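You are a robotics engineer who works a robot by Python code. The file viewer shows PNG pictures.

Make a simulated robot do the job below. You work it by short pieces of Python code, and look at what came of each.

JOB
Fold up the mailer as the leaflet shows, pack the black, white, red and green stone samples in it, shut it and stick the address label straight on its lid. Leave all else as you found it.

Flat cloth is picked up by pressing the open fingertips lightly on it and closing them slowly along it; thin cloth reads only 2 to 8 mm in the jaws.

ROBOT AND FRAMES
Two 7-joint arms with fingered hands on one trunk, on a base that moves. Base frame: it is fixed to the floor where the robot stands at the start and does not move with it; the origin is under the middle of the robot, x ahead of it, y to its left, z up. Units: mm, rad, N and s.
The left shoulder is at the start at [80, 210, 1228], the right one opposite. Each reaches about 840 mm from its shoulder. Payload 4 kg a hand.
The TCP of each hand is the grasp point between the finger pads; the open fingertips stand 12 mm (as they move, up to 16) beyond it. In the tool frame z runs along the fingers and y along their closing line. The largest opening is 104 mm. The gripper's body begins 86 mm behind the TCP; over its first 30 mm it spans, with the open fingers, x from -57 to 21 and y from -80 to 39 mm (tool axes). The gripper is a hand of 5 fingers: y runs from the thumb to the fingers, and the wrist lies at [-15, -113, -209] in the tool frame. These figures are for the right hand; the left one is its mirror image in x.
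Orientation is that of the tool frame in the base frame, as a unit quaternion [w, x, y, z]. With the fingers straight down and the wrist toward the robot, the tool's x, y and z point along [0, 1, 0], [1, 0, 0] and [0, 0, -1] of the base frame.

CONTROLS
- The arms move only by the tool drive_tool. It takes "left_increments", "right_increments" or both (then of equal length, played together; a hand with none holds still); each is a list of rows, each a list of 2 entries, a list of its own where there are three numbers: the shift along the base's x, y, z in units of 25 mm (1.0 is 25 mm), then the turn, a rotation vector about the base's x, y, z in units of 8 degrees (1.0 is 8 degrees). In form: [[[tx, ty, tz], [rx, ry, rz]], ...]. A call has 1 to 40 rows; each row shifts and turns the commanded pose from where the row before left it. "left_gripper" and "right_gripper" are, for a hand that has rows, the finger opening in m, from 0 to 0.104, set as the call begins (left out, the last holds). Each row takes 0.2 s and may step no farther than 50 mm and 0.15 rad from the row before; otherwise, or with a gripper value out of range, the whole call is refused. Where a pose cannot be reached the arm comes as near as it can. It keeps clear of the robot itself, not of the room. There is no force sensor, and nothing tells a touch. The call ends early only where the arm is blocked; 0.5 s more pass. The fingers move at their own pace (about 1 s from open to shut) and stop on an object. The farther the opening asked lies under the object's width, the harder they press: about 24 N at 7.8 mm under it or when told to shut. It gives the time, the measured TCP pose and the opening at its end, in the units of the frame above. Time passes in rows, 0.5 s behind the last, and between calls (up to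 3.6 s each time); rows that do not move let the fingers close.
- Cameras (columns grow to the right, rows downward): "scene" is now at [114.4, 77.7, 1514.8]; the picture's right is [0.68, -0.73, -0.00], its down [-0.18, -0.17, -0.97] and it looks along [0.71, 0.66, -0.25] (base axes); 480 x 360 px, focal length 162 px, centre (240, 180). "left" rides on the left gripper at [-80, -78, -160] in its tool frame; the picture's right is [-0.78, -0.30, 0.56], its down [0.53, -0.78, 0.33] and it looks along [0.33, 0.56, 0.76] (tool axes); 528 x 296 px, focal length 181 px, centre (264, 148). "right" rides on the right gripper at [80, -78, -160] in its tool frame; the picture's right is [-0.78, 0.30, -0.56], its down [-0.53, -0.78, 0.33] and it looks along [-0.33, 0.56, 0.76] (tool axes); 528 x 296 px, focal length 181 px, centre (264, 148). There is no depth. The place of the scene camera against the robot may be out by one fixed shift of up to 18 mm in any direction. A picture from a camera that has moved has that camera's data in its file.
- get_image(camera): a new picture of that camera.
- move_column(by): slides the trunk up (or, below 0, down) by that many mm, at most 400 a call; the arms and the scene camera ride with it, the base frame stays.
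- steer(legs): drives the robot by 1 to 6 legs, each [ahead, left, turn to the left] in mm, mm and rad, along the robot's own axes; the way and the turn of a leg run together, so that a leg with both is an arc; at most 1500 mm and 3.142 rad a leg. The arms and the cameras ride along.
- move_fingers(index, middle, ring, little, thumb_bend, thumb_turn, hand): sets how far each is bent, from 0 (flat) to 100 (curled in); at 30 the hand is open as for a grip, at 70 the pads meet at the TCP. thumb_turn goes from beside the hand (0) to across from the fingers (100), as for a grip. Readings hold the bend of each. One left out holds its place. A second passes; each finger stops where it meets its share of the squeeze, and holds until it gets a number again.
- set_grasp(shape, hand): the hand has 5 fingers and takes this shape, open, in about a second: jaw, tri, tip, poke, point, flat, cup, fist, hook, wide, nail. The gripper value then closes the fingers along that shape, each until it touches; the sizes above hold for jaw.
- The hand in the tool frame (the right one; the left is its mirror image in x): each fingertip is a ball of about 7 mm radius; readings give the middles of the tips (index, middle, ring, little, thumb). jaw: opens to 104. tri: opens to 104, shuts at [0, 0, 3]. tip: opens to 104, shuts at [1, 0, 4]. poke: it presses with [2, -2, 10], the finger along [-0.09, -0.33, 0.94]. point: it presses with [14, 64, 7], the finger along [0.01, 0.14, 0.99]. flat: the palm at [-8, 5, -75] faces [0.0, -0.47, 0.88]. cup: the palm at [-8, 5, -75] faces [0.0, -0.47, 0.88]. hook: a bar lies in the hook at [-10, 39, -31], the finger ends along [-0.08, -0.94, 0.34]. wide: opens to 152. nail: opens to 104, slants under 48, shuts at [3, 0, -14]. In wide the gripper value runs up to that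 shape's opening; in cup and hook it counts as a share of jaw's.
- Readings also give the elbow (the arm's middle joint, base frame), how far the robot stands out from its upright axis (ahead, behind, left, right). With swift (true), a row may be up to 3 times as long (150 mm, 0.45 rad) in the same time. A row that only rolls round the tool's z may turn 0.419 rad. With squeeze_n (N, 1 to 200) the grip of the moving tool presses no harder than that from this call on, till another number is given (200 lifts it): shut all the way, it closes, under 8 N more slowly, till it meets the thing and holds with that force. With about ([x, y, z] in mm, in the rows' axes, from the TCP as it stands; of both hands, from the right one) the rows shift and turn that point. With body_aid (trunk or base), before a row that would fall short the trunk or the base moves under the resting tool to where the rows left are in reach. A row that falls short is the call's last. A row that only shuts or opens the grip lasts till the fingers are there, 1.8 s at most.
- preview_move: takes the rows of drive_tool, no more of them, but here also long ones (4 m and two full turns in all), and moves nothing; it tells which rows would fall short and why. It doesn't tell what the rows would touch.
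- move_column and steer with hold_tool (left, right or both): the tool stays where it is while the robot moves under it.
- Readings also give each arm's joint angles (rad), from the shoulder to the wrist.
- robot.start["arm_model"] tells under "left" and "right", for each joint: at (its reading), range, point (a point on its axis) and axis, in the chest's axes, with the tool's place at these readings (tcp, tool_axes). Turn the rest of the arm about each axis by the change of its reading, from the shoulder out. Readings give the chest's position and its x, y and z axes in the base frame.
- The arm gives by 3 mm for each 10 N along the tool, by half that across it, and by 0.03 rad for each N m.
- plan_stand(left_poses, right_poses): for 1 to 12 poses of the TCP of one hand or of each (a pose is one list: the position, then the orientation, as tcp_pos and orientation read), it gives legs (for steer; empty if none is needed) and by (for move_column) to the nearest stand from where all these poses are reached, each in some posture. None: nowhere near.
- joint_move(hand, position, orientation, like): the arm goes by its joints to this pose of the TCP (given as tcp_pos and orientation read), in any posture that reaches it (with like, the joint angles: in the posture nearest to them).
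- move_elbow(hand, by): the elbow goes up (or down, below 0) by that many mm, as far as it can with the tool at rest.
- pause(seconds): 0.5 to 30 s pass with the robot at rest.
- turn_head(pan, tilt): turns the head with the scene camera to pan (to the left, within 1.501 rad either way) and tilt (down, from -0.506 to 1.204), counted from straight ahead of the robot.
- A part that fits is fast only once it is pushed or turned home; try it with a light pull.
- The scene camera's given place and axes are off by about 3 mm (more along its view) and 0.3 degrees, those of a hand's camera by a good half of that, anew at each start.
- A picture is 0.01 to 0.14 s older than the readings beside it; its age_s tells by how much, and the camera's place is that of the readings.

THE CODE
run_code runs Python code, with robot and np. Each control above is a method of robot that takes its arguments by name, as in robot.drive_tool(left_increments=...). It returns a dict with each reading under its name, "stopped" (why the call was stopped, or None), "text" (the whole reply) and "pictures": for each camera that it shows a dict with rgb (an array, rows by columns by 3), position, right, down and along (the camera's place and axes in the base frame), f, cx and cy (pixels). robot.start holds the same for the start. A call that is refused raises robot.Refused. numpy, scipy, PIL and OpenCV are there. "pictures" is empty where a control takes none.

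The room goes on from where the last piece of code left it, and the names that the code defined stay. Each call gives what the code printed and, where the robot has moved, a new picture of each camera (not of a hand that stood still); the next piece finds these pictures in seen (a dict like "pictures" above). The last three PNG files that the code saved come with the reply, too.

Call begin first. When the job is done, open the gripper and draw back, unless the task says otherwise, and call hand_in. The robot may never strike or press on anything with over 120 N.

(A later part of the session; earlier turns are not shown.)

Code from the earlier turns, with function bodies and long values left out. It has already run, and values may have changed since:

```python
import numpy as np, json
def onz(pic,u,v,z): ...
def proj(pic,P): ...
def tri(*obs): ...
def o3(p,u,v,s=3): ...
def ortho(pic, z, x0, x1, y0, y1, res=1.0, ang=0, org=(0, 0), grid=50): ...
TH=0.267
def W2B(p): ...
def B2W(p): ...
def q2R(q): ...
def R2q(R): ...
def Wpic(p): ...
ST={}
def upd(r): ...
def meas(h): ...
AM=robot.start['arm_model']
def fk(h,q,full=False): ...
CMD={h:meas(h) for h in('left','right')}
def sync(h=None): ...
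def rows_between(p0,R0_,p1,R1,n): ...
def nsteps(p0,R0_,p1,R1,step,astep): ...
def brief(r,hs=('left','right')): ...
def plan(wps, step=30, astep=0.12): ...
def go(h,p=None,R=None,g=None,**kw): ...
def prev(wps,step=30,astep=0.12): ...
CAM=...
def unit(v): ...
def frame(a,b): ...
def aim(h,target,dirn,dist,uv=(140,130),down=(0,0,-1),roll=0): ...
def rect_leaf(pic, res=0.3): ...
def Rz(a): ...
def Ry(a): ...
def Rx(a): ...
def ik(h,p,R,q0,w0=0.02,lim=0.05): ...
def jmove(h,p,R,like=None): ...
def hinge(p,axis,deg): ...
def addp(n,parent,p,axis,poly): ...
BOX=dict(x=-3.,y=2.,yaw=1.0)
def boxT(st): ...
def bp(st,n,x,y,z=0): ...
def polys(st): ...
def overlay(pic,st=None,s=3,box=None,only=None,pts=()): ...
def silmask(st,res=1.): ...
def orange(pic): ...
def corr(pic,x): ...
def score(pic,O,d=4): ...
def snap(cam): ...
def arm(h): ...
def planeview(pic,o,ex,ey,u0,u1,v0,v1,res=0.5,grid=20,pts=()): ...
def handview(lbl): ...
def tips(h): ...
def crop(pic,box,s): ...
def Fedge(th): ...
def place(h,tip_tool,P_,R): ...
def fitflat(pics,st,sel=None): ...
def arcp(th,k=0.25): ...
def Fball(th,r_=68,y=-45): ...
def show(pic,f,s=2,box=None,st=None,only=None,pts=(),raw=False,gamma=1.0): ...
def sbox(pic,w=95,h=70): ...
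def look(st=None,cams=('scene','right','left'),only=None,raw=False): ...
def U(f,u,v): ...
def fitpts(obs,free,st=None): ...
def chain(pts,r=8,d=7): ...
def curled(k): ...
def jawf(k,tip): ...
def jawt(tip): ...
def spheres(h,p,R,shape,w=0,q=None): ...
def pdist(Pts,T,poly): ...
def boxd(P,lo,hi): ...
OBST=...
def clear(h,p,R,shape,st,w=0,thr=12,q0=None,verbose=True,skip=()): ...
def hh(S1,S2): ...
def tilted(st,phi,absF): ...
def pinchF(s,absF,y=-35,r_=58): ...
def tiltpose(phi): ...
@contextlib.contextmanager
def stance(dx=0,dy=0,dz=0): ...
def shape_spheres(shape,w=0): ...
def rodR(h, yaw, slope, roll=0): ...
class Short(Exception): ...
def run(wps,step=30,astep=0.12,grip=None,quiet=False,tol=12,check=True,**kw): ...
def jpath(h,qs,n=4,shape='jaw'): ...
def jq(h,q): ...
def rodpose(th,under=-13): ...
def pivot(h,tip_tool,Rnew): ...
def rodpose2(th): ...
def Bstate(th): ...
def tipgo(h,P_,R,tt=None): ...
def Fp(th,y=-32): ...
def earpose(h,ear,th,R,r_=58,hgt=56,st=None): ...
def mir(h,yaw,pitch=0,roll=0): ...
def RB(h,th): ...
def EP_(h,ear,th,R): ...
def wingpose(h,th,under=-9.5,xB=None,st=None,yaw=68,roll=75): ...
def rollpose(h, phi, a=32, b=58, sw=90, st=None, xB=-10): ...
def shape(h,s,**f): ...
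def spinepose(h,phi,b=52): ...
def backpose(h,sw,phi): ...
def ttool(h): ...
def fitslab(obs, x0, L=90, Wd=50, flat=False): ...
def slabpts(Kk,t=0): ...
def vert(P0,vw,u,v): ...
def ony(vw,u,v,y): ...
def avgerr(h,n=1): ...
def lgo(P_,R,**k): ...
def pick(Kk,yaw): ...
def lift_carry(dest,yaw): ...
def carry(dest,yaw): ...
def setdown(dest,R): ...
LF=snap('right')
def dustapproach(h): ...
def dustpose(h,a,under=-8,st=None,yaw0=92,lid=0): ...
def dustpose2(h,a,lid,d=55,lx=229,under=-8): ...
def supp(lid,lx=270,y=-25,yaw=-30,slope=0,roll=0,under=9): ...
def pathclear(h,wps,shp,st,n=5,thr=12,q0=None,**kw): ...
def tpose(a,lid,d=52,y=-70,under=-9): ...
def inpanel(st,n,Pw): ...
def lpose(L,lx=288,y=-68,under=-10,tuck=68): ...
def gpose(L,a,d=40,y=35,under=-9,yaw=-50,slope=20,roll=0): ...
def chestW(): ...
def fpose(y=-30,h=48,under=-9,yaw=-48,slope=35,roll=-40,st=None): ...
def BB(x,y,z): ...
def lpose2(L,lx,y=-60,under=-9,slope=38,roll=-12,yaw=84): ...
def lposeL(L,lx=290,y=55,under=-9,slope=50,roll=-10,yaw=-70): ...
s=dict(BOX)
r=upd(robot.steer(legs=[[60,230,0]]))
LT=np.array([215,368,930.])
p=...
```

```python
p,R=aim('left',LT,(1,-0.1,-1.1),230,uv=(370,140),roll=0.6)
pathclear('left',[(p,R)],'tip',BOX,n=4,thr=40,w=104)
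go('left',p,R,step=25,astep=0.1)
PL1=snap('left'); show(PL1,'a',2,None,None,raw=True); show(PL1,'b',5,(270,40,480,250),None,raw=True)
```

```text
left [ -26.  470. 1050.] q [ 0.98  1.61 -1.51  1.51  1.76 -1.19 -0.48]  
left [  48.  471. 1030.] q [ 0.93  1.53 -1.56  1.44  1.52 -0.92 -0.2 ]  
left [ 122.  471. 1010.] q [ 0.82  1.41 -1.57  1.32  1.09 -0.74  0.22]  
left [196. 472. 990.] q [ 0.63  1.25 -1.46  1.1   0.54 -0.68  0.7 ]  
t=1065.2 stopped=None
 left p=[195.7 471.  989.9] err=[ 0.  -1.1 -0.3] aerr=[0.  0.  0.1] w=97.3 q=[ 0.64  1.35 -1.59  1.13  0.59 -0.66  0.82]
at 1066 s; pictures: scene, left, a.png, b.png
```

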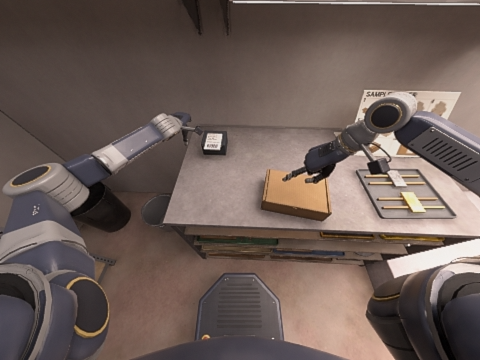

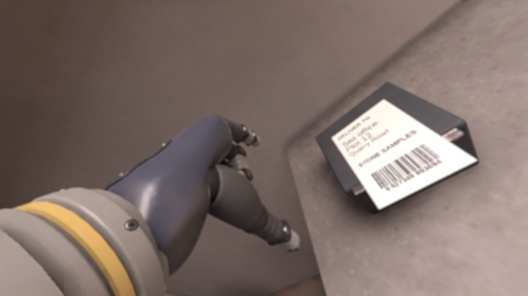

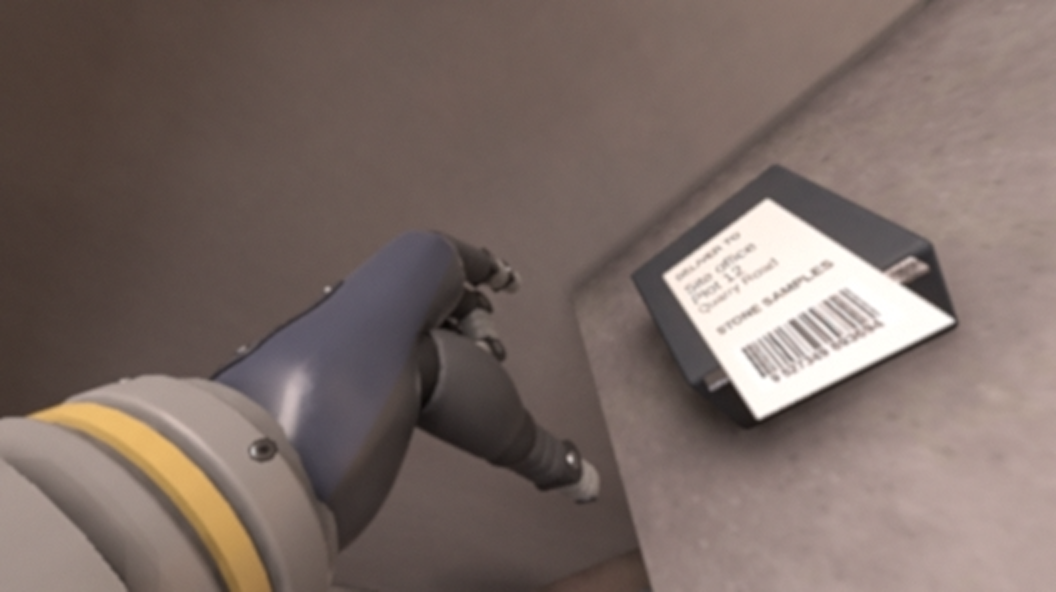

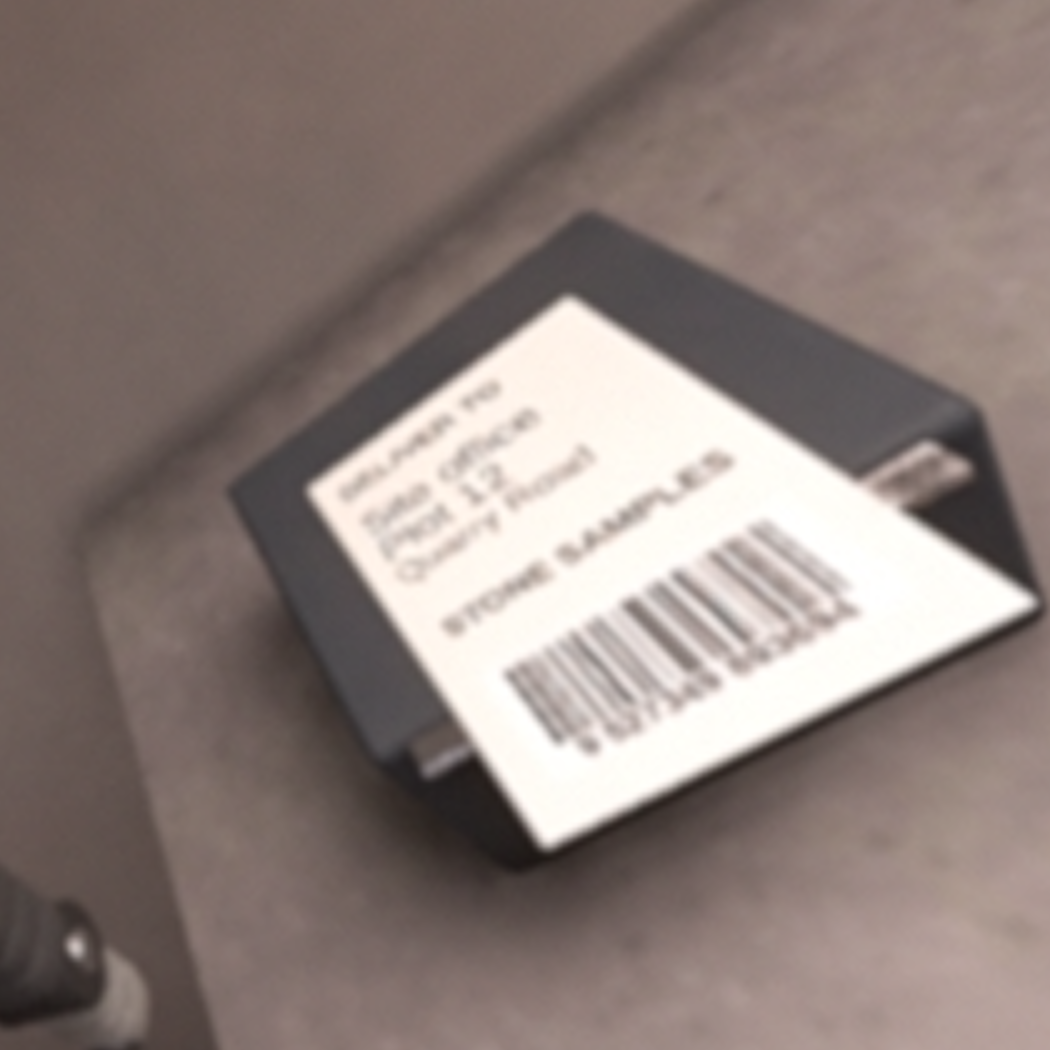

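```python
V1=dict(BL=U('b',304,487),BR=U('b',570,292),FR=U('b',1042,602),FL=U('b',545,854),hBL=U('b',228,492),hBR=U('b',588,207),hFR=U('b',977,400),hFL=U('b',371,760),pFR=U('b',973,468),pFL=U('b',425,778))
p,R=aim('left',(190,368,925),(0.55,-1,-0.55),230,uv=(380,140),roll=0.2)
pm=(np.array([170,520,1020.]),CMD['left'][1])
pathclear('left',[(p,R)],'tip',BOX,n=4,thr=40,w=104)
p2,R2=aim('left',(190,368,925),(1,0.15,-0.45),240,uv=(400,150),roll=0.6)
pathclear('left',[(p2,R2)],'tip',BOX,n=4,thr=40,w=104)
```

```text
left [209. 474. 977.] q [ 0.67  1.35 -1.68  0.97  1.07 -0.31  0.41]  
left [223. 477. 963.] q [ 0.57  1.11 -1.09  0.7   1.7  -0.51 -0.78]  
left [236. 479. 950.] q [ 0.34  1.22 -0.71  0.08  2.08 -0.86 -1.49]  holder 40@[-1, 59, 4]
left [250. 481. 936.] q [ 0.34  1.17 -0.64  0.08  2.14 -0.83 -1.62] IKERR 12 13 holder 31@[-1, 59, 4]
left [175. 471. 991.] q [ 0.71  1.2  -1.54  1.29  0.18 -0.75  1.06]  
left [154. 471. 991.] q [ 0.76  1.07 -1.53  1.41 -0.16 -0.86  1.24]  
left [132. 470. 992.] q [ 0.79  0.95 -1.57  1.48 -0.46 -0.96  1.39]  
left [111. 470. 992.] q [ 0.81  0.86 -1.63  1.51 -0.72 -1.08  1.54]
at 1066 s; pictures: none, as the robot has not moved
```

```python
go('left',p2,R2,step=25,astep=0.1)
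PL2=snap('left'); show(PL2,'a',5,(290,50,500,260),None,raw=True,gamma=0.8)
p,R=aim('left',(190,368,925),(0.7,-1,-0.5),270,uv=(380,140),roll=0.2)
pathclear('left',[(p,R)],'tip',BOX,n=4,thr=40,w=104)
go('left',p,R,step=25,astep=0.1)
PL3=snap('left'); show(PL3,'b',5,(270,40,480,250),None,raw=True,gamma=0.8)
```

```text
t=1071.0 stopped=None
 left p=[110.6 470.6 992.6] err=[-0.8  0.8  0.5] aerr=[ 0.2  0.1 -0.2] w=97.3 q=[ 0.82  0.87 -1.64  1.53 -0.71 -1.09  1.54]
left [138. 482. 981.] q [ 0.94  0.96 -1.66  1.44 -0.64 -0.64  1.66]  
left [164. 494. 970.] q [ 0.95  0.97 -1.51  1.22 -0.66 -0.11  1.72]  
left [190. 506. 958.] q [ 0.8   1.01 -1.3   0.8  -0.52  0.45  1.59]  
left [216. 518. 947.] q [ 0.46  1.17 -1.18  0.08 -0.4   0.98  1.49] IKERR 4 5 
Traceback (most recent call last):
  File "code231", line 5, in <module>
    go('left',p,R,step=25,astep=0.1)
    ~~^^^^^^^^^^^^^^^^^^^^^^^^^^^^^^
  File "code7", line 44, in go
    def go(h,p=None,R=None,g=None,**kw): return run({h:[(p,R)]},grip=None if g is None else {h:g},**kw)
                                                ~~~^^^^^^^^^^^^^^^^^^^^^^^^^^^^^^^^^^^^^^^^^^^^^^^^^^^^
  File "code48", line 9, in run
    if 'every row is in reach' not in t: raise Short('preview: '+t[:500])
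                                         ^^^^^^^^^^^^^^^^^^^^^^^^^^^^^^^^
Short: preview: left hand would fall short: row 11 (row 11: joint 4 at its end (1 is at the shoulder); short by 7.0 mm and 0.052 rad; the last pose is in reach with the trunk moved by -50.0 mm; with body_aid the robot looks for a place from which the rows are in reach)
left fingertips at the last pose, as now bent (base frame): [[991.0, 570.0, 985.0], [922.0, 606.0, 976.0], [920.0, 625.0, 976.0], [920.0, 638.0, 976.0], [905.0, 583.0, 906.0]]
at 1074 s; pictures: scene, left, a.png
```

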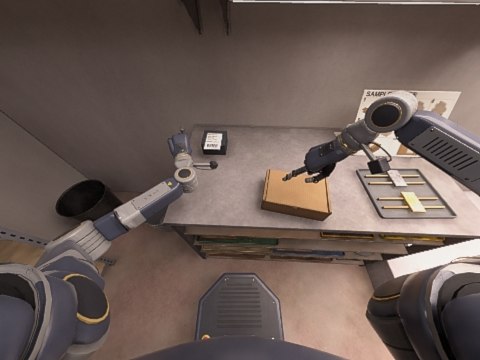

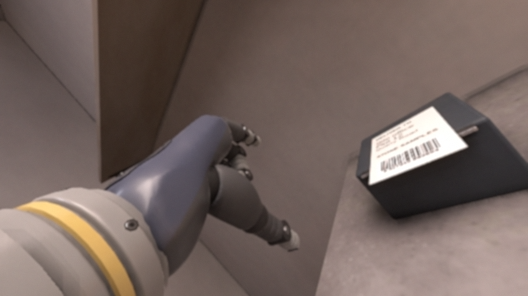

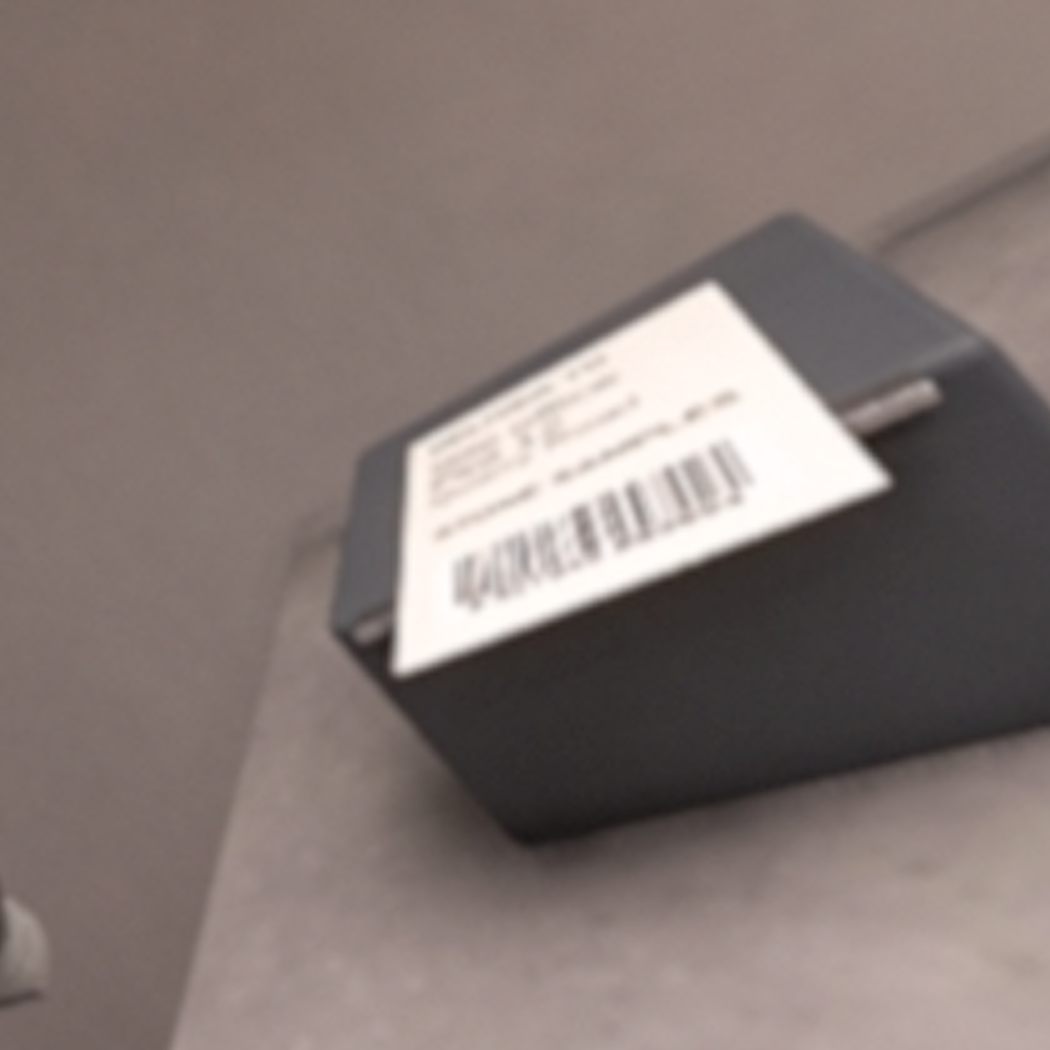

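```python
V2=dict(BL=U('a',409,443),BR=U('a',714,280),FR=U('a',893,484),FL=U('a',394,678),hBR=U('a',795,208),hFR=U('a',983,335),hFL=U('a',331,628),hBL=U('a',358,455),pFR=U('a',942,398),pFL=U('a',356,641))
for k in V2: print(k,tri(V1[k],V2[k]))
print(onz(*U('a',520,843),849))
p,R=aim('left',(180,368,925),(0.85,-1,-0.5),290,uv=(380,140),roll=0.2)
pathclear('left',[(p,R)],'tip',BOX,n=2,thr=40,w=104)
go('left',p,R,step=25,astep=0.1)
PL3=snap('left'); show(PL3,'b',5,(270,40,480,250),None,raw=True,gamma=0.8)
```

```text
BL (array([259.954, 399.067, 928.251]), [array([ 0.2, -0.4]), array([-0.3,  0.3])])
BR (array([256.9  , 323.86 , 927.017]), [array([-0.1,  0.1]), array([ 0.1, -0.1])])
FR (array([144.15 , 328.883, 926.53 ]), [array([ 0.2, -0.2]), array([-0.2,  0.2])])
FL (array([146.528, 404.2  , 926.652]), [array([ 0.3, -0.5]), array([-0.4,  0.3])])
hBR (array([281.806, 302.879, 924.063]), [array([ 0. , -0.1]), array([-0.1,  0.1])])
hFR (array([177.04 , 307.511, 925.238]), [array([-0., -0.]), array([-0.,  0.])])
hFL (array([181.598, 421.952, 924.615]), [array([ 0.4, -0.7]), array([-0.6,  0.5])])
hBL (array([282.432, 417.742, 925.757]), [array([ 0.2, -0.3]), array([-0.2,  0.3])])
pFR (array([168.726, 316.359, 922.861]), [array([-0.3,  0.3]), array([ 0.3, -0.3])])
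pFL (array([171.747, 414.985, 924.16 ]), [array([ 0.2, -0.3]), array([-0.3,  0.2])])
[190.625 424.789 849.   ]
left [145. 502. 972.] q [ 1.03  0.94 -1.55  1.31 -0.66 -0.18  1.71]  
left [179. 534. 951.] q [ 0.7   1.09 -1.27  0.43 -0.38  0.87  1.54]  
t=1079.4 stopped=None
 left p=[179.9 534.  952.1] err=[ 0.5 -0.5  0.6] aerr=[0.1 0.2 0. ] w=97.3 q=[ 0.7   1.04 -1.07  0.48 -0.63  0.88  1.61]
at 1080 s; pictures: scene, left, b.png
```

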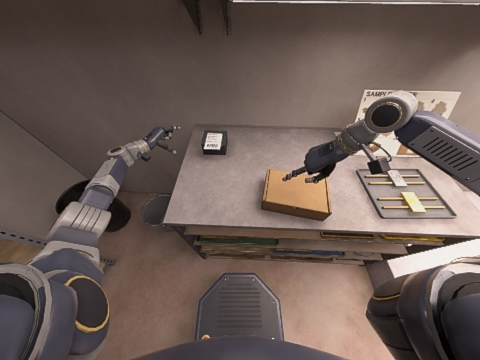

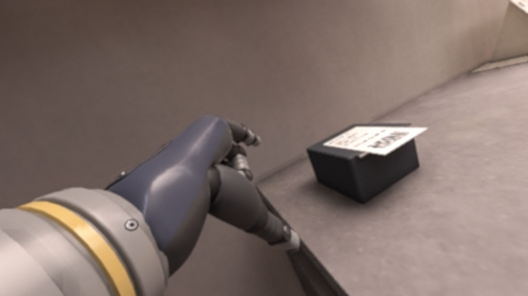

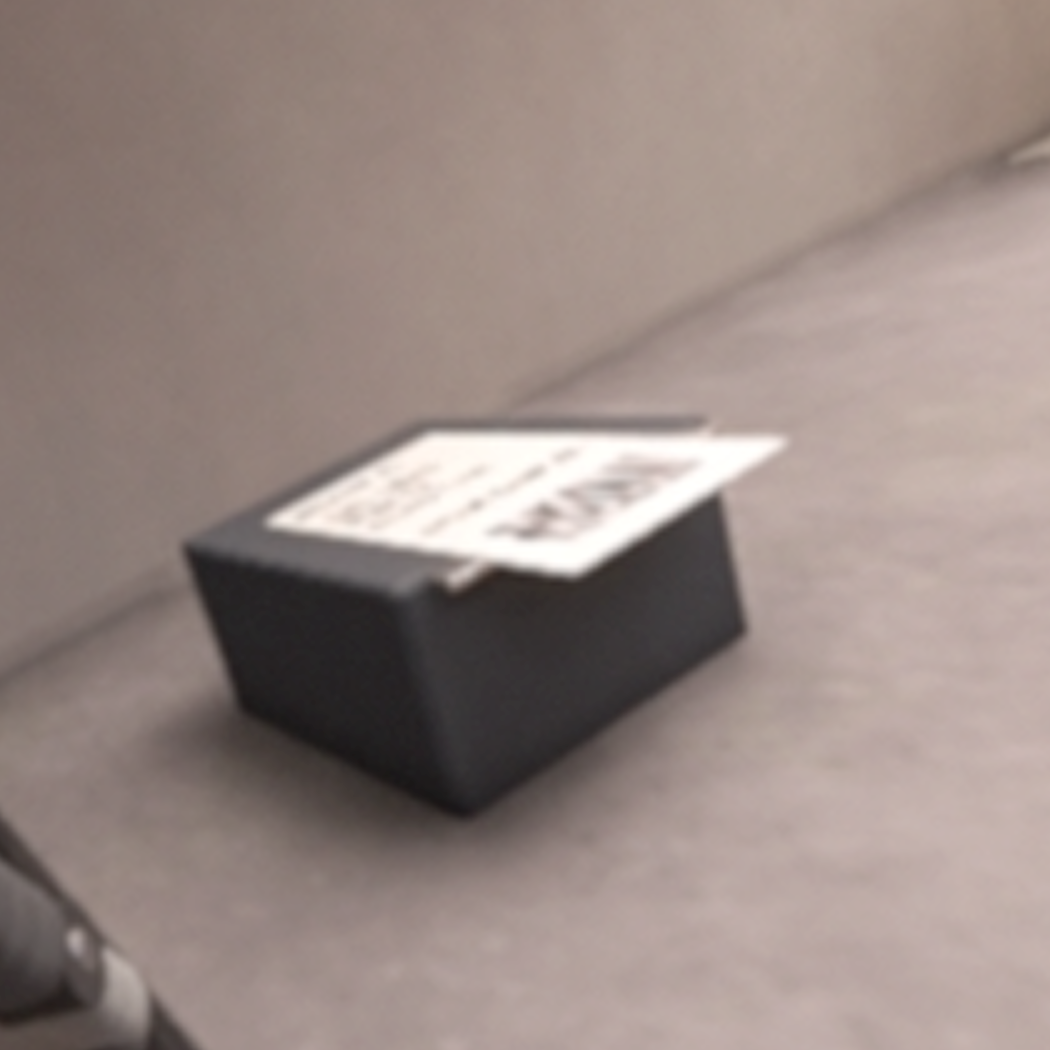

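```python
V3=dict(BL=U('b',262,524),BR=U('b',432,431),FR=U('b',791,438),FL=U('b',578,577),hBL=U('b',183,546),hFL=U('b',405,592),pFL=U('b',452,588),hFR=U('b',706,420))
LC={}
for k in V2:
    vs=[V[k] for V in(V1,V2,V3) if k in V]; X,res=tri(*vs); LC[k]=X; print(k,np.round(X,1),np.round(np.concatenate(res),1))
print(onz(*U('b',468,818),849),onz(*U('b',747,632),849),onz(*U('b',243,708),849))
c=(LC['BL']+LC['BR']+LC['FL']+LC['FR'])/4; ex=(LC['BL']+LC['BR']-LC['FL']-LC['FR'])/2; ey=(LC['BL']-LC['BR']+LC['FL']-LC['FR'])/2
print(c,ex,np.linalg.norm(ex),ey,np.linalg.norm(ey),np.degrees(np.arctan2(ex[1],ex[0])),np.degrees(np.arctan2(-ey[0],ey[1])))
import os; print([f for f in os.listdir('.')][:40])
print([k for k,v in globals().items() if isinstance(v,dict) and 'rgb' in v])
```

```text
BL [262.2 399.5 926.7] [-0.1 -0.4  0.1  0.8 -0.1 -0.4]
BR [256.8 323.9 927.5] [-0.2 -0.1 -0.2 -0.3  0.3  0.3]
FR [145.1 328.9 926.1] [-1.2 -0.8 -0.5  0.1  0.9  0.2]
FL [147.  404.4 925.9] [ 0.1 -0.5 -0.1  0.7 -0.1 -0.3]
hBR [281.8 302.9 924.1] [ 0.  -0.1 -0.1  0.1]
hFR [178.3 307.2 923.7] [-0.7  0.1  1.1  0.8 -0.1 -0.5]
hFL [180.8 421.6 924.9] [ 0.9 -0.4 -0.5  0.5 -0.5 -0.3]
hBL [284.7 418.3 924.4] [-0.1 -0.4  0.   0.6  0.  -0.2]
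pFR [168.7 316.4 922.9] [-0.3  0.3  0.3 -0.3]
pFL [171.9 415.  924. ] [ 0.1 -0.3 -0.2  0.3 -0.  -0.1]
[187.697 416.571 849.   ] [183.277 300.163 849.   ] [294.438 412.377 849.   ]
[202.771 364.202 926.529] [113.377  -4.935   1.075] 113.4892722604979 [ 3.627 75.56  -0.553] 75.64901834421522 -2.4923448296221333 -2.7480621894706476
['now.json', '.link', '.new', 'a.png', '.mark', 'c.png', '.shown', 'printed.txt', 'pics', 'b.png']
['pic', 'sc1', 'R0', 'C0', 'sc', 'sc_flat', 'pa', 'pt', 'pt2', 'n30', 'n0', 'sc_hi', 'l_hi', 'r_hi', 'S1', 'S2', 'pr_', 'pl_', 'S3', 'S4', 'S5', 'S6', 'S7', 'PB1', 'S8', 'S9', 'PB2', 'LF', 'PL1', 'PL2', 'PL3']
at 1080 s; pictures: none, as the robot has not moved
```

```python
for k,f in (('LF','a'),('PB2','b')):
    show(globals()[k],f,2.5 if False else 2,None,None,raw=True)
```

```text
at 1080 s; pictures: a.png, b.png
```

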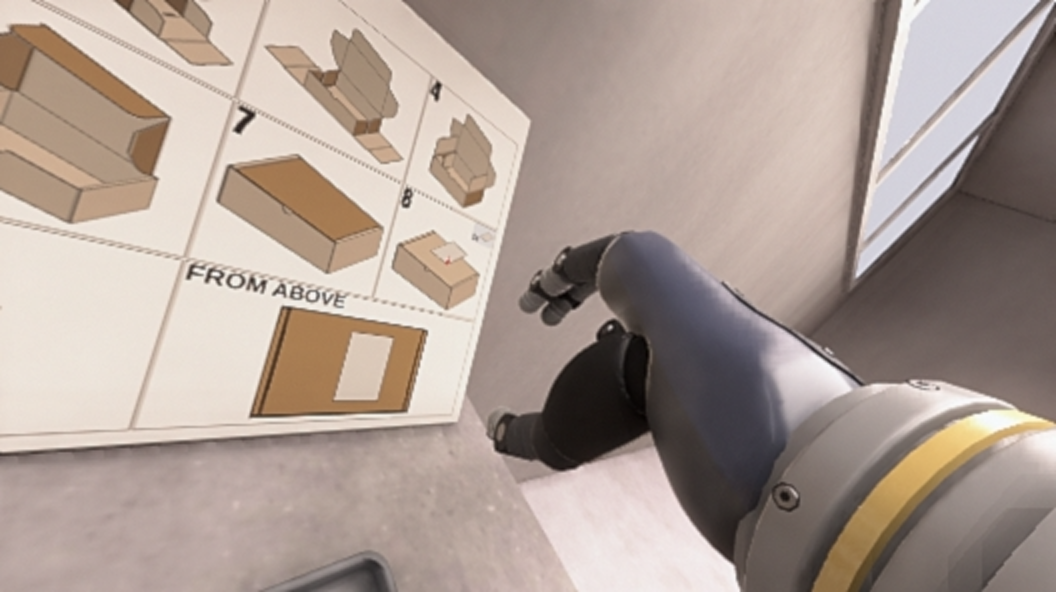

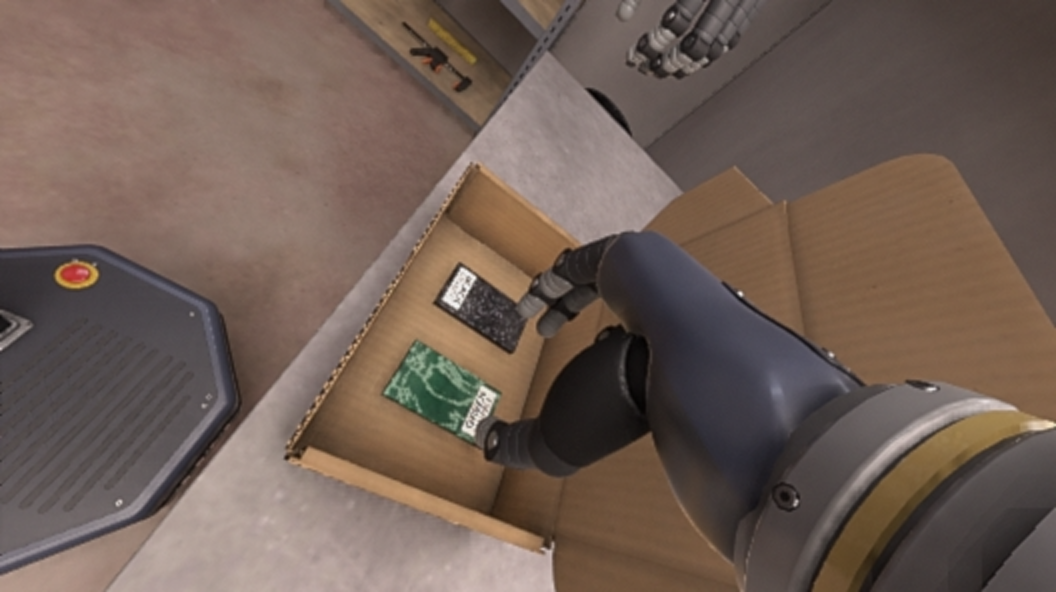

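```python
import cv2
show(LF,'a',8,(110,130,250,220),None,raw=True)
show(LF,'b',10,(185,90,260,165),None,raw=True)
```

```text
at 1080 s; pictures: a.png, b.png
```

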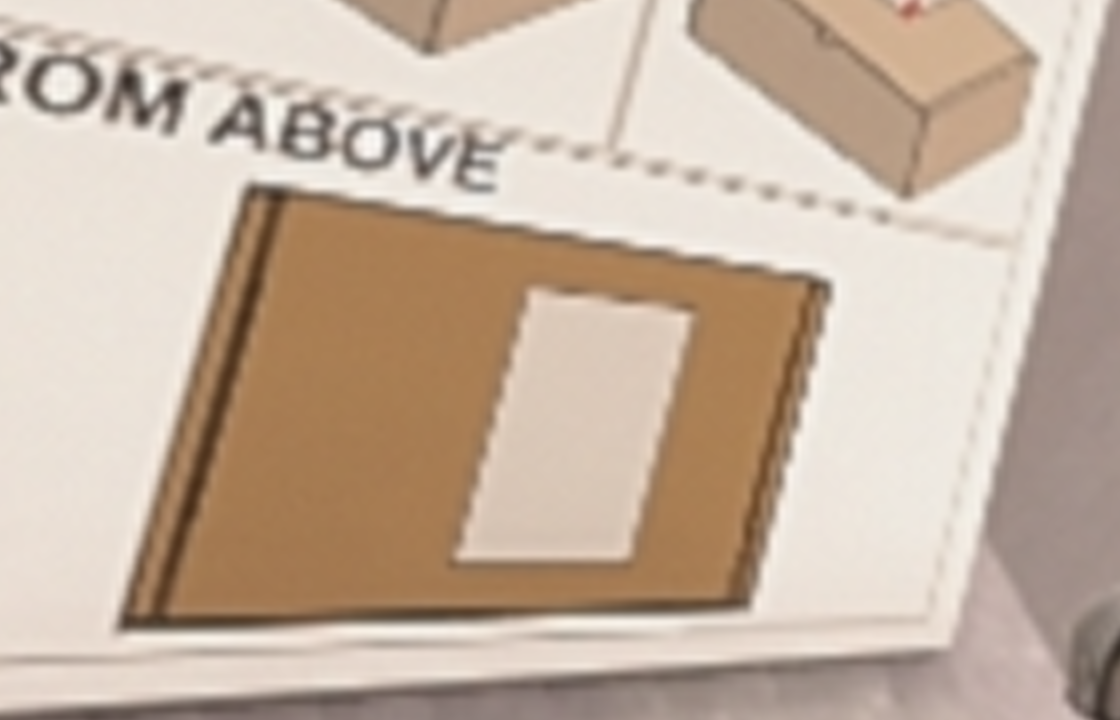

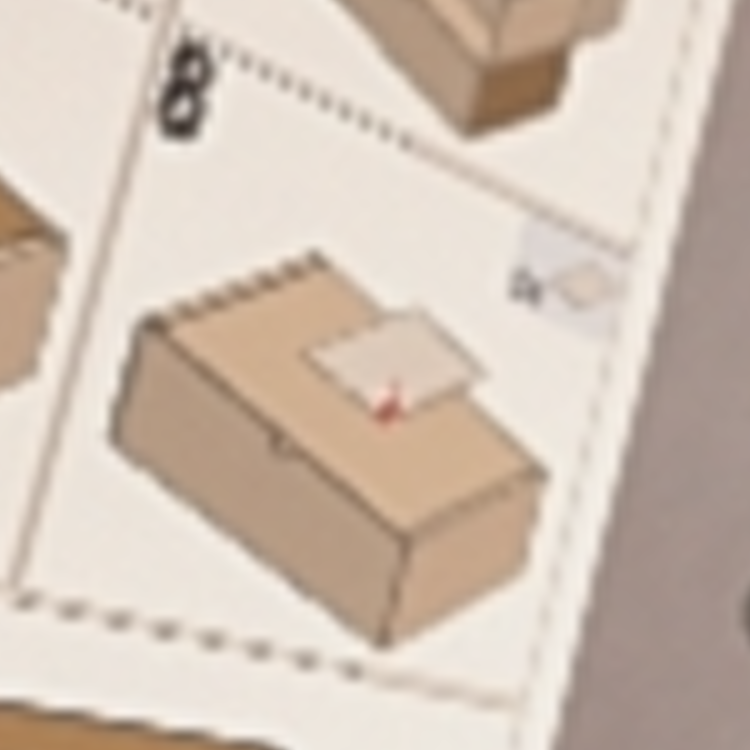

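```python
Hh=cv2.getPerspectiveTransform(np.float32([(248,184),(832,282),(748,604),(120,630)]),np.float32([(80.5,125.5),(80.5,-125.5),(-80.5,-125.5),(-80.5,125.5)]))
q4=cv2.perspectiveTransform(np.float32([[(529,285),(698,310),(635,564),(451,564)]]),Hh)[0]; print(q4,q4.mean(0))
LYAW=-2.6; LCEN=np.array([202.8,364.2,926.5])
OBST['holder']=([178,303,840],[290,422,925]); OBST['peel']=([169,316,921],[182,415,926])
def upR(yaw,pitch=0,roll=0): return Rz(yaw)@Ry(pitch)@Rx(roll)@np.array([[0,0,1],[-1,0,0],[0,-1,0.]])
print(np.round(AM['left']['range'],2))
Rp=upR(LYAW); pp=LCEN+Rz(LYAW)@[-57+10,0,0]
rng=np.random.default_rng(0); rg=np.array(AM['left']['range']); sols=[]
for i in range(40):
    q,e1,e2=ik('left',pp,Rp,rng.uniform(rg[:,0],rg[:,1]),w0=0.002)
    if e1<1 and e2<1: sols.append(q)
for q in sorted(sols,key=lambda q:q[1]): print(np.round(q,2),np.round(fk('left',q,True)[2][3]),round(np.minimum(q-rg[:,0],rg[:,1]-q).min(),2))
for w in (0,30,50):
    S=shape_spheres('jaw',w); print(w,'max y',(S[:,1]+S[:,3]).max()); 
print(np.round(shape_spheres('jaw',0)[:40]).astype(int).tolist())
```

```text
[[ 58.57   18.899]
 [ 57.837 -58.777]
 [-59.792 -61.017]
 [-58.611  19.539]] [ -0.499 -20.339]
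[[-1.87  1.87]
 [-1.15  2.16]
 [-2.57  2.57]
 [ 0.03  2.57]
 [-2.86  2.86]
 [-2.01  2.01]
 [-3.    3.  ]]
[-0.21  0.5   0.03  1.24 -0.17 -0.83 -2.95] [-341.  415.  969.] 0.05
[-0.21  0.5   0.03  1.24 -0.17 -0.83 -2.95] [-341.  415.  969.] 0.05
[-0.16  0.5  -0.06  1.24 -0.15 -0.83 -2.92] [-339.  423.  969.] 0.09
[ 0.2   0.57 -0.64  1.24 -0.05 -0.85 -2.66] [-322.  483.  980.] 0.34
[-0.69  0.62  0.83  1.24 -0.29 -0.76  2.95] [-348.  327.  990.] 0.05
[-0.69  0.62  0.83  1.24 -0.29 -0.76  2.95] [-348.  327.  990.] 0.05
[-0.69  0.62  0.83  1.24 -0.29 -0.76  2.95] [-348.  327.  990.] 0.05
[-0.79  0.7   1.04  1.24  2.81  0.73 -0.33] [-346.  298. 1006.] 0.05
[-0.79  0.7   1.05  1.24  2.81  0.73 -0.33] [-346.  298. 1006.] 0.05
[-0.79  0.7   1.05  1.24  2.81  0.73 -0.33] [-346.  298. 1006.] 0.05
[-0.79  0.7   1.05  1.24  2.81  0.73 -0.33] [-346.  298. 1006.] 0.05
[-0.79  0.7   1.05  1.24  2.81  0.73 -0.33] [-346.  298. 1006.] 0.05
[-0.84  0.76  1.18  1.24  2.79  0.71 -0.43] [-343.  280. 1019.] 0.07
[ 0.46  0.8  -1.24  1.24  0.1  -0.85 -2.28] [-285.  553. 1028.] 0.72
[-0.88  0.86  1.35  1.24 -0.38 -0.67  2.57] [-336.  257. 1042.] 0.44
[-0.9   0.96  1.5   1.24 -0.4  -0.63  2.41] [-327.  238. 1069.] 0.6
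[-0.9   1.01  1.57  1.24 -0.4  -0.62  2.33] [-322.  231. 1082.] 0.67
[-0.9   1.03  1.6   1.24 -0.41 -0.61  2.3 ] [-320.  229. 1087.] 0.7
[-0.88  1.15  1.77  1.24 -0.41 -0.56  2.09] [-304.  217. 1124.] 0.8
[-0.85  1.27  1.93  1.24  2.75  0.51 -1.27] [-287.  213. 1160.] 0.11
[ 0.44  1.3  -1.97  1.24 -2.81  0.73  1.56] [-209.  583. 1171.] 0.05
[ 0.44  1.3  -1.97  1.24 -2.81  0.73  1.56] [-209.  583. 1171.] 0.05
[ 0.44  1.31 -1.97  1.24 -2.81  0.73  1.57] [-209.  583. 1171.] 0.05
[ 0.44  1.31 -1.97  1.24 -2.81  0.73  1.57] [-209.  583. 1171.] 0.05
[ 0.44  1.31 -1.97  1.24 -2.81  0.73  1.57] [-209.  583. 1171.] 0.05
[ 0.44  1.31 -1.98  1.24 -2.81  0.73  1.57] [-209.  583. 1171.] 0.05
[-0.83  1.31  1.98  1.24  2.77  0.5  -1.35] [-281.  214. 1171.] 0.1
[-0.79  1.39  2.1   1.24  2.8   0.46 -1.54] [-267.  219. 1198.] 0.06
[-0.78  1.41  2.12  1.24  2.81  0.46 -1.58] [-264.  221. 1203.] 0.05
[-0.76  1.44  2.18  1.24 -0.31 -0.44  1.47] [-258.  225. 1214.] 0.39
[-0.75  1.45  2.2   1.24 -0.3  -0.44  1.44] [-256.  227. 1218.] 0.37
[ 0.19  1.62 -2.52  1.24  0.41 -0.58 -0.97] [-173.  511. 1272.] 0.05
[ 0.19  1.62 -2.52  1.24 -2.73  0.58  2.18] [-173.  510. 1272.] 0.05
[-0.58  1.62  2.52  1.24 -0.1  -0.39  0.88] [-221.  267. 1272.] 0.05
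0 max y 45.5
30 max y 52.9
50 max y 58.9
[[1, -45, -122, 13], [3, -36, -118, 13], [5, -27, -113, 13], [6, -18, -109, 13], [8, -9, -104, 13], [10, 0, -100, 13], [10, 0, -100, 13], [10, 10, -95, 13], [10, 20, -89, 13], [10, 30, -84, 13], [-11, -45, -122, 13], [-11, -36, -118, 13], [-11, -27, -113, 13], [-10, -18, -109, 13], [-10, -9, -104, 13], [-10, 0, -100, 13], [-10, 0, -100, 13], [-10, 10, -95, 13], [-10, 20, -89, 13], [-10, 30, -84, 13], [-23, -45, -122, 13], [-24, -36, -118, 13], [-26, -27, -113, 13], [-27, -18, -109, 13], [-29, -9, -104, 13], [-30, 0, -100, 13], [-30, 0, -100, 13], [-30, 10, -95, 13], [-30, 20, -89, 13], [-30, 30, -84, 13], [-32, -45, -122, 13], [-35, -36, -118, 13], [-37, -27, -113, 13], [-40, -18, -109, 13], [-42, -9, -104, 13], [-45, 0, -100, 13], [-45, 0, -100, 13], [-45, 10, -95, 13], [-45, 20, -89, 13], [-45, 30, -84, 13]]
at 1080 s; pictures: none, as the robot has not moved
```

```python
qup=[0.46,0.8,-1.24,1.24,0.1,-0.85,-2.28]
pf=np.array([20,470,1090.])
pathclear('left',[(pf,R2)],'tip',BOX,n=3,thr=60,w=104)
go('left',pf,R2,step=30,astep=0.12)
pu=np.array([20,400,1060.]); Ru=upR(LYAW,10)
S,qu=clear('left',pu,Ru,'jaw',BOX,w=60,q0=qup,thr=60)
q0=np.array(ST['left_joint angles'])
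for t in np.linspace(0,1,7):
    q=q0+(qu-q0)*t; print(np.round(fk('left',q)[0]))
with stance(-130,-270,0):
    Rq=upR(-12,20); clear('left',BB(-45,-21,965),Rq,'jaw',BOX,w=0,q0=qup,thr=20)
```

```text
left [126. 513. 998.] q [ 1.13  1.05 -1.59  1.33 -0.56  0.06  1.76]  
left [  73.  491. 1044.] q [ 1.2   1.09 -1.74  1.8  -0.4  -0.67  1.52]  
left [  20.  470. 1090.] q [ 1.01  0.99 -1.7   2.03 -0.52 -1.35  1.31]  
t=1085.1 stopped=None
 left p=[  20.5  469.7 1089.6] err=[ 0.5 -0.3 -0.4] aerr=[ 0.1  0.  -0.3] w=97.3 q=[ 0.91  1.39 -1.92  2.04 -0.31 -1.52  1.69]
left [  20.  400. 1060.] q [ 0.73  0.9  -1.2   1.95  0.44 -1.56 -2.4 ]  
[  18.  469. 1091.]
[  10.  478. 1076.]
[   3.  482. 1070.]
[   2.  479. 1070.]
[   8.  465. 1070.]
[  17.  438. 1067.]
[  20.  400. 1060.]
left [-127.   -3.  965.] q [ 0.39  0.84 -1.27  1.72  0.41 -1.51 -2.31]  F 5@[10, 35, -33] | lid 5@[11, 30, -25] | tuck 6@[11, 30, -25]
at 1086 s; pictures: scene, left
```

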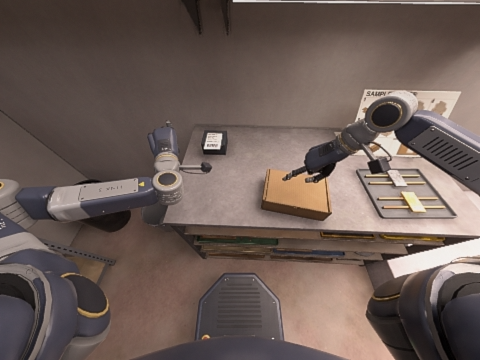

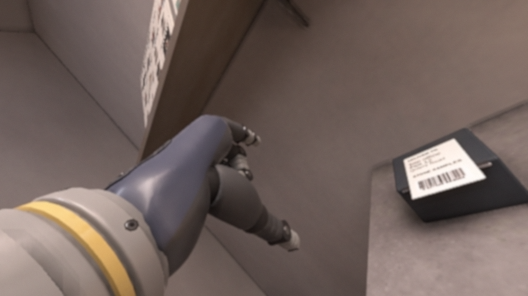

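```python
jmove('left',pu,Ru,like=qu)
print(shape('left','jaw'))
def grip(h,g,n=1,**kw):
    r=upd(robot.drive_tool(**{h+'_increments':[[[0,0,0],[0,0,0]]]*n,h+'_gripper':g/1000},**kw)); return r
for g,kw in ((36,{}),(16,{}),(0,{'squeeze_n':8})):
    grip('left',g,6,**kw); upd(robot.pause(seconds=1)); print(g,ST['left_opening'] if 'left_opening' in ST else [ (k,v) for k,v in ST.items() if 'left' in k and ('open' in k or 'width' in k)]); print(np.array(ST['left_fingertips']))
print([ (k,v) for k,v in ST.items() if 'left' in k])
```

```text
t=1093.2 stopped=None
 left p=[  20.2  400.7 1060.7] err=[0.2 0.7 0.7] aerr=[-0.1  0.2  0.1] w=97.3 q=[ 0.73  0.91 -1.21  1.96  0.44 -1.56 -2.38]
[[ -5.5  57.5   3.1]
 [ 10.5  58.8   4.2]
 [ 27.6  60.2  -0.1]
 [ 43.8  56.4 -18.2]
 [  0.  -58.9   2.6]]
36 [('left_grip_width', 36.4)]
[[ -6.2  25.1   4.6]
 [ 10.8  25.    4. ]
 [ 26.8  25.3   0.9]
 [ 41.8  26.9 -11.6]
 [ -0.3 -26.    3.4]]
16 [('left_grip_width', 16.6)]
[[ -6.6  15.2   4. ]
 [ 11.3  15.4   3.8]
 [ 26.1  16.1   1.1]
 [ 43.   18.2 -11.8]
 [ -0.1 -16.1   2.3]]
0 [('left_grip_width', 0.2)]
[[ -6.    2.    4.2]
 [ 11.    1.9   3.5]
 [ 27.6   3.7   0.3]
 [ 43.3   4.7 -12.1]
 [  1.2  -5.3   2.3]]
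[('left_tcp_pos', [790.3, 412.8, 1060.6]), ('left_orientation', [-0.501, 0.6, -0.478, 0.401]), ('left_grip_width', 0.2), ('left_shape', 'jaw'), ('left_bend', [70.0, 71.0, 71.0, 71.0, 70.0, 100.0]), ('left_fingertips', [[-6.0, 2.0, 4.2], [11.0, 1.9, 3.5], [27.6, 3.7, 0.3], [43.3, 4.7, -12.1], [1.2, -5.3, 2.3]]), ('left_joint angles', [0.728, 0.909, -1.208, 1.958, 0.445, -1.564, -2.384]), ('left_elbow', [421.9, 533.6, 1053.0]), ('trunk travel left (down, up)', [-616.0, 224.0]), ("left joints allow a turn about the tool's z of", [1.745, -4.538])]
at 1107 s; pictures: scene, left
```

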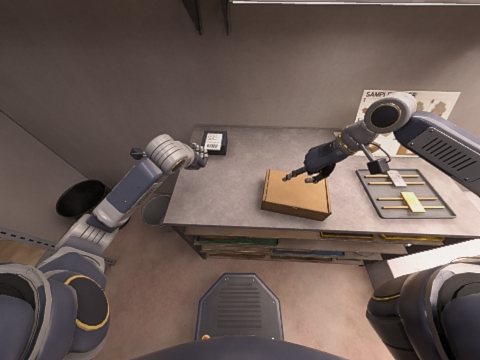

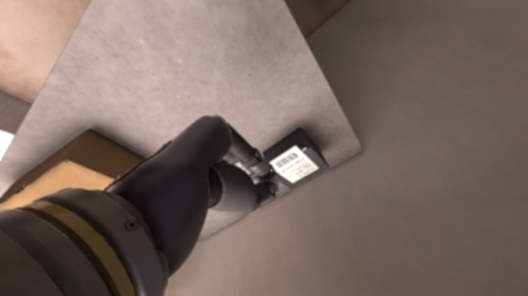

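```python
grip('left',36,5)
Rp=upR(LYAW,2); dirx=Rz(LYAW)@[1,0,0]
pinch=LCEN+dirx*(-56.8+11); pinch[2]=926.2+0.8
pp=pinch-Rp@[0,-0.4,3.4]
pre=pp-dirx*42
pathclear('left',[(pre+[-30,0,25],Rp),(pre,Rp),(pp,Rp)],'jaw',BOX,n=2,thr=30,w=36)
run({'left':[(pre+[-30,0,25],Rp),(pre,Rp)]},step=20)
upd(robot.pause(seconds=0.5)); print(avgerr('left'))
pic=snap('left'); PL4=pic
lab=[LC[k] for k in('BL','BR','FR','FL')]
show(pic,'a',5,(190,70,400,260),None,raw=True,pts=lab+[LC['pFL'],LC['pFR']]+list(tips('left')))
```

```text
left [  51.  384. 1006.] q [ 0.72  0.8  -1.33  1.8   0.25 -1.31 -2.36]  
left [ 82. 368. 952.] q [ 0.67  0.72 -1.39  1.6   0.07 -1.07 -2.28]  
left [ 97. 368. 939.] q [ 0.63  0.73 -1.37  1.52  0.08 -1.01 -2.27]  
left [112. 368. 927.] q [ 0.59  0.74 -1.35  1.43  0.08 -0.96 -2.26]  table 25@[10, 46, -36]
left [133. 367. 927.] q [ 0.53  0.79 -1.32  1.34  0.12 -0.92 -2.26]  table 25@[10, 46, -36]
left [154. 366. 927.] q [ 0.47  0.84 -1.29  1.25  0.16 -0.88 -2.27]  table 25@[10, 46, -36] | holder 14@[-6, 25, 4] | peel 16@[-6, 25, 4]
t=1113.0 stopped=None
 left p=[111.5 370.3 925.4] err=[-0.2  2.  -1.3] aerr=[ 0.1  0.1 -0. ] w=35.4 q=[ 0.6   0.74 -1.36  1.44  0.08 -0.96 -2.26]
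[-0.299  2.101 -1.219]
at 1113 s; pictures: scene, left, a.png
```

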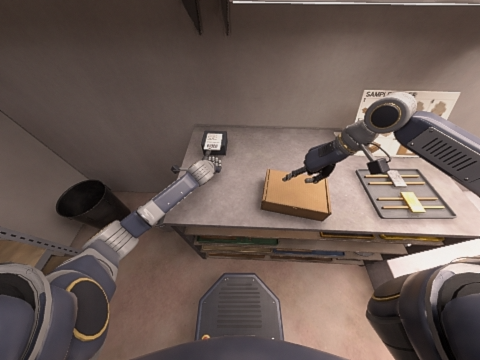

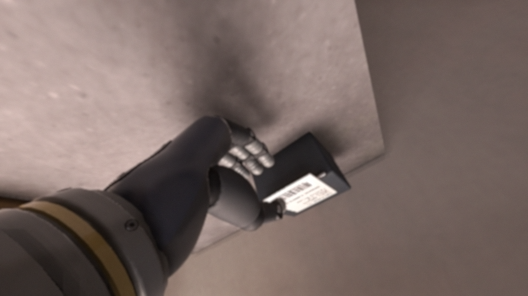

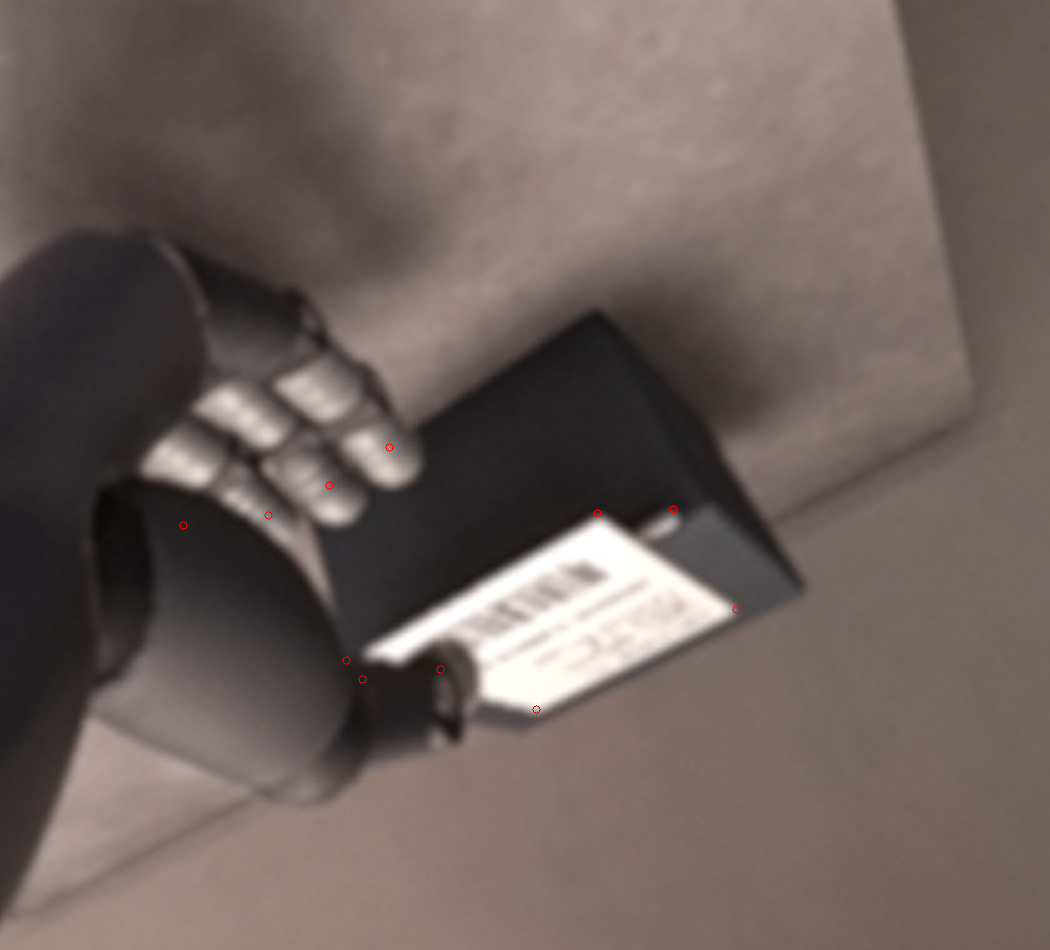

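```python
run({'left':[(pp+[0,-1,0.8],Rp)]},step=8)
e=avgerr('left'); print(e, meas('left')[0]-pp)
pic=snap('left'); PL5=pic
show(pic,'a',5,(190,70,400,260),None,raw=True,pts=lab+[LC['pFL'],LC['pFR']]+list(tips('left')))
print(tips('left'))
```

```text
t=1115.0 stopped=None
 left p=[153.1 364.4 928.4] err=[-0.6 -1.   0.9] aerr=[0.1 0.2 0.1] w=35.4 q=[ 0.47  0.84 -1.29  1.26  0.16 -0.89 -2.26]
[-0.565 -1.006  0.881] [-0.565 -2.006  1.681]
[[156.278 370.727 903.475]
 [154.922 353.269 903.575]
 [151.174 336.717 902.97 ]
 [138.028 321.978 900.835]
 [157.478 364.199 954.147]]
at 1115 s; pictures: scene, left, a.png
```

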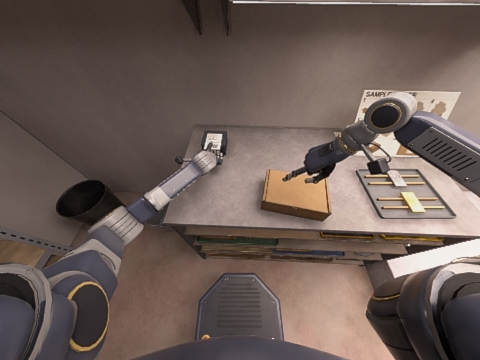

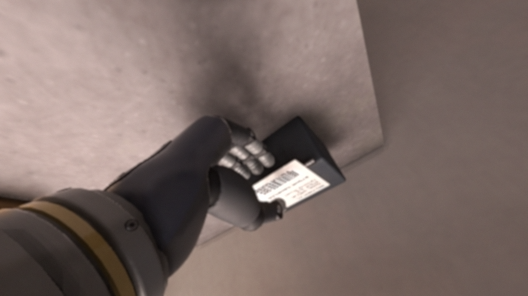

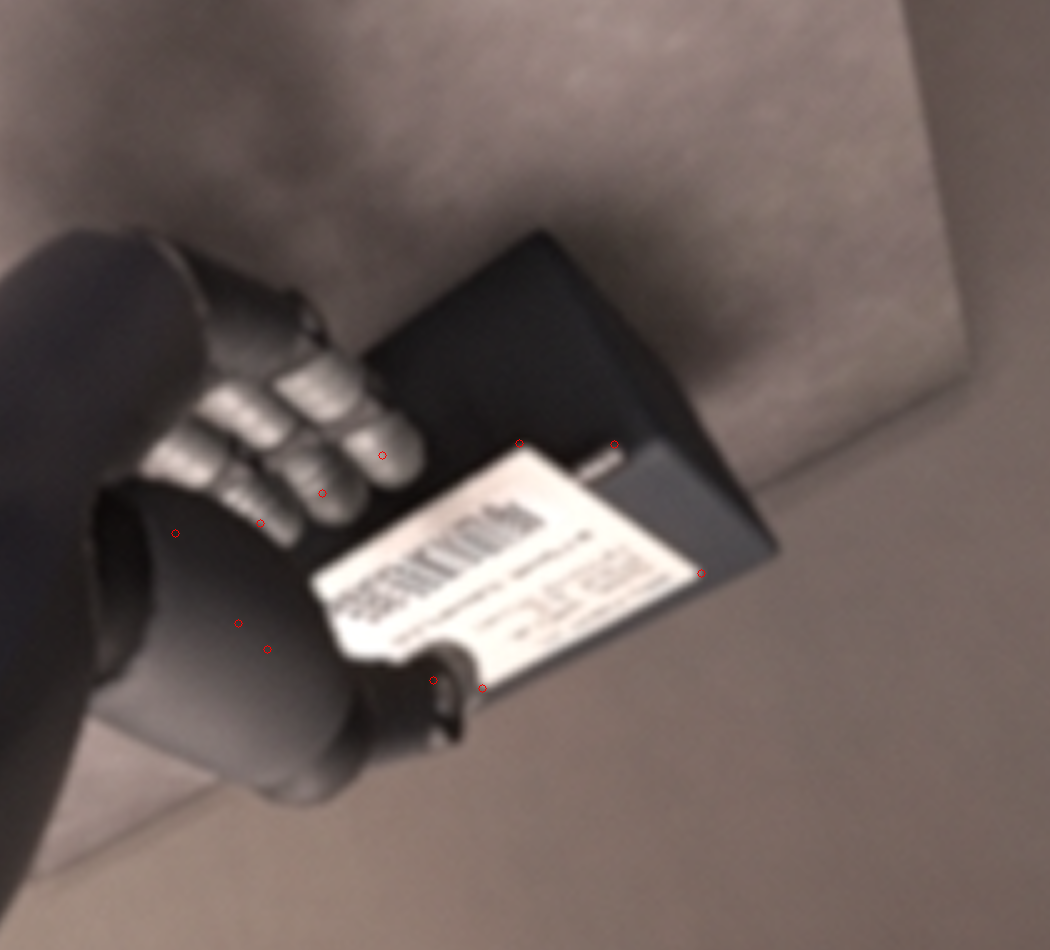

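```python
run({'left':[(pp+[0.5,0,0],Rp)]},step=8,quiet=True)
grip('left',12,5); print(np.array(ST['left_fingertips']),tips('left')[[0,1,4]])
pic=snap('left'); show(pic,'a',5,(190,70,400,260),None,raw=True,pts=lab)
grip('left',0,6,squeeze_n=8); upd(robot.pause(seconds=1))
print(ST['left_grip_width'],np.array(ST['left_fingertips']),tips('left')[[0,1,4]],avgerr('left'))
pic=snap('left'); show(pic,'b',5,(190,70,400,260),None,raw=True,pts=lab)
```

```text
[[ -6.1  13.3   4.1]
 [ 11.3  13.4   3.7]
 [ 27.2  13.6  -0.1]
 [ 42.6  16.2 -11.5]
 [ -0.6 -12.7   3.5]] [[158.538 372.531 912.758]
 [157.378 355.165 912.65 ]
 [158.713 366.982 938.754]]
0.0 [[ -5.7   5.    3.8]
 [ 11.2   5.5   2.9]
 [ 27.1   2.2   0.1]
 [ 42.6   2.1 -11.3]
 [ -1.   -5.7   2.8]] [[159.019 372.309 922.278]
 [157.386 355.465 921.776]
 [158.205 367.618 932.998]] [1.024 0.325 0.681]
at 1120 s; pictures: scene, left, a.png, b.png
```

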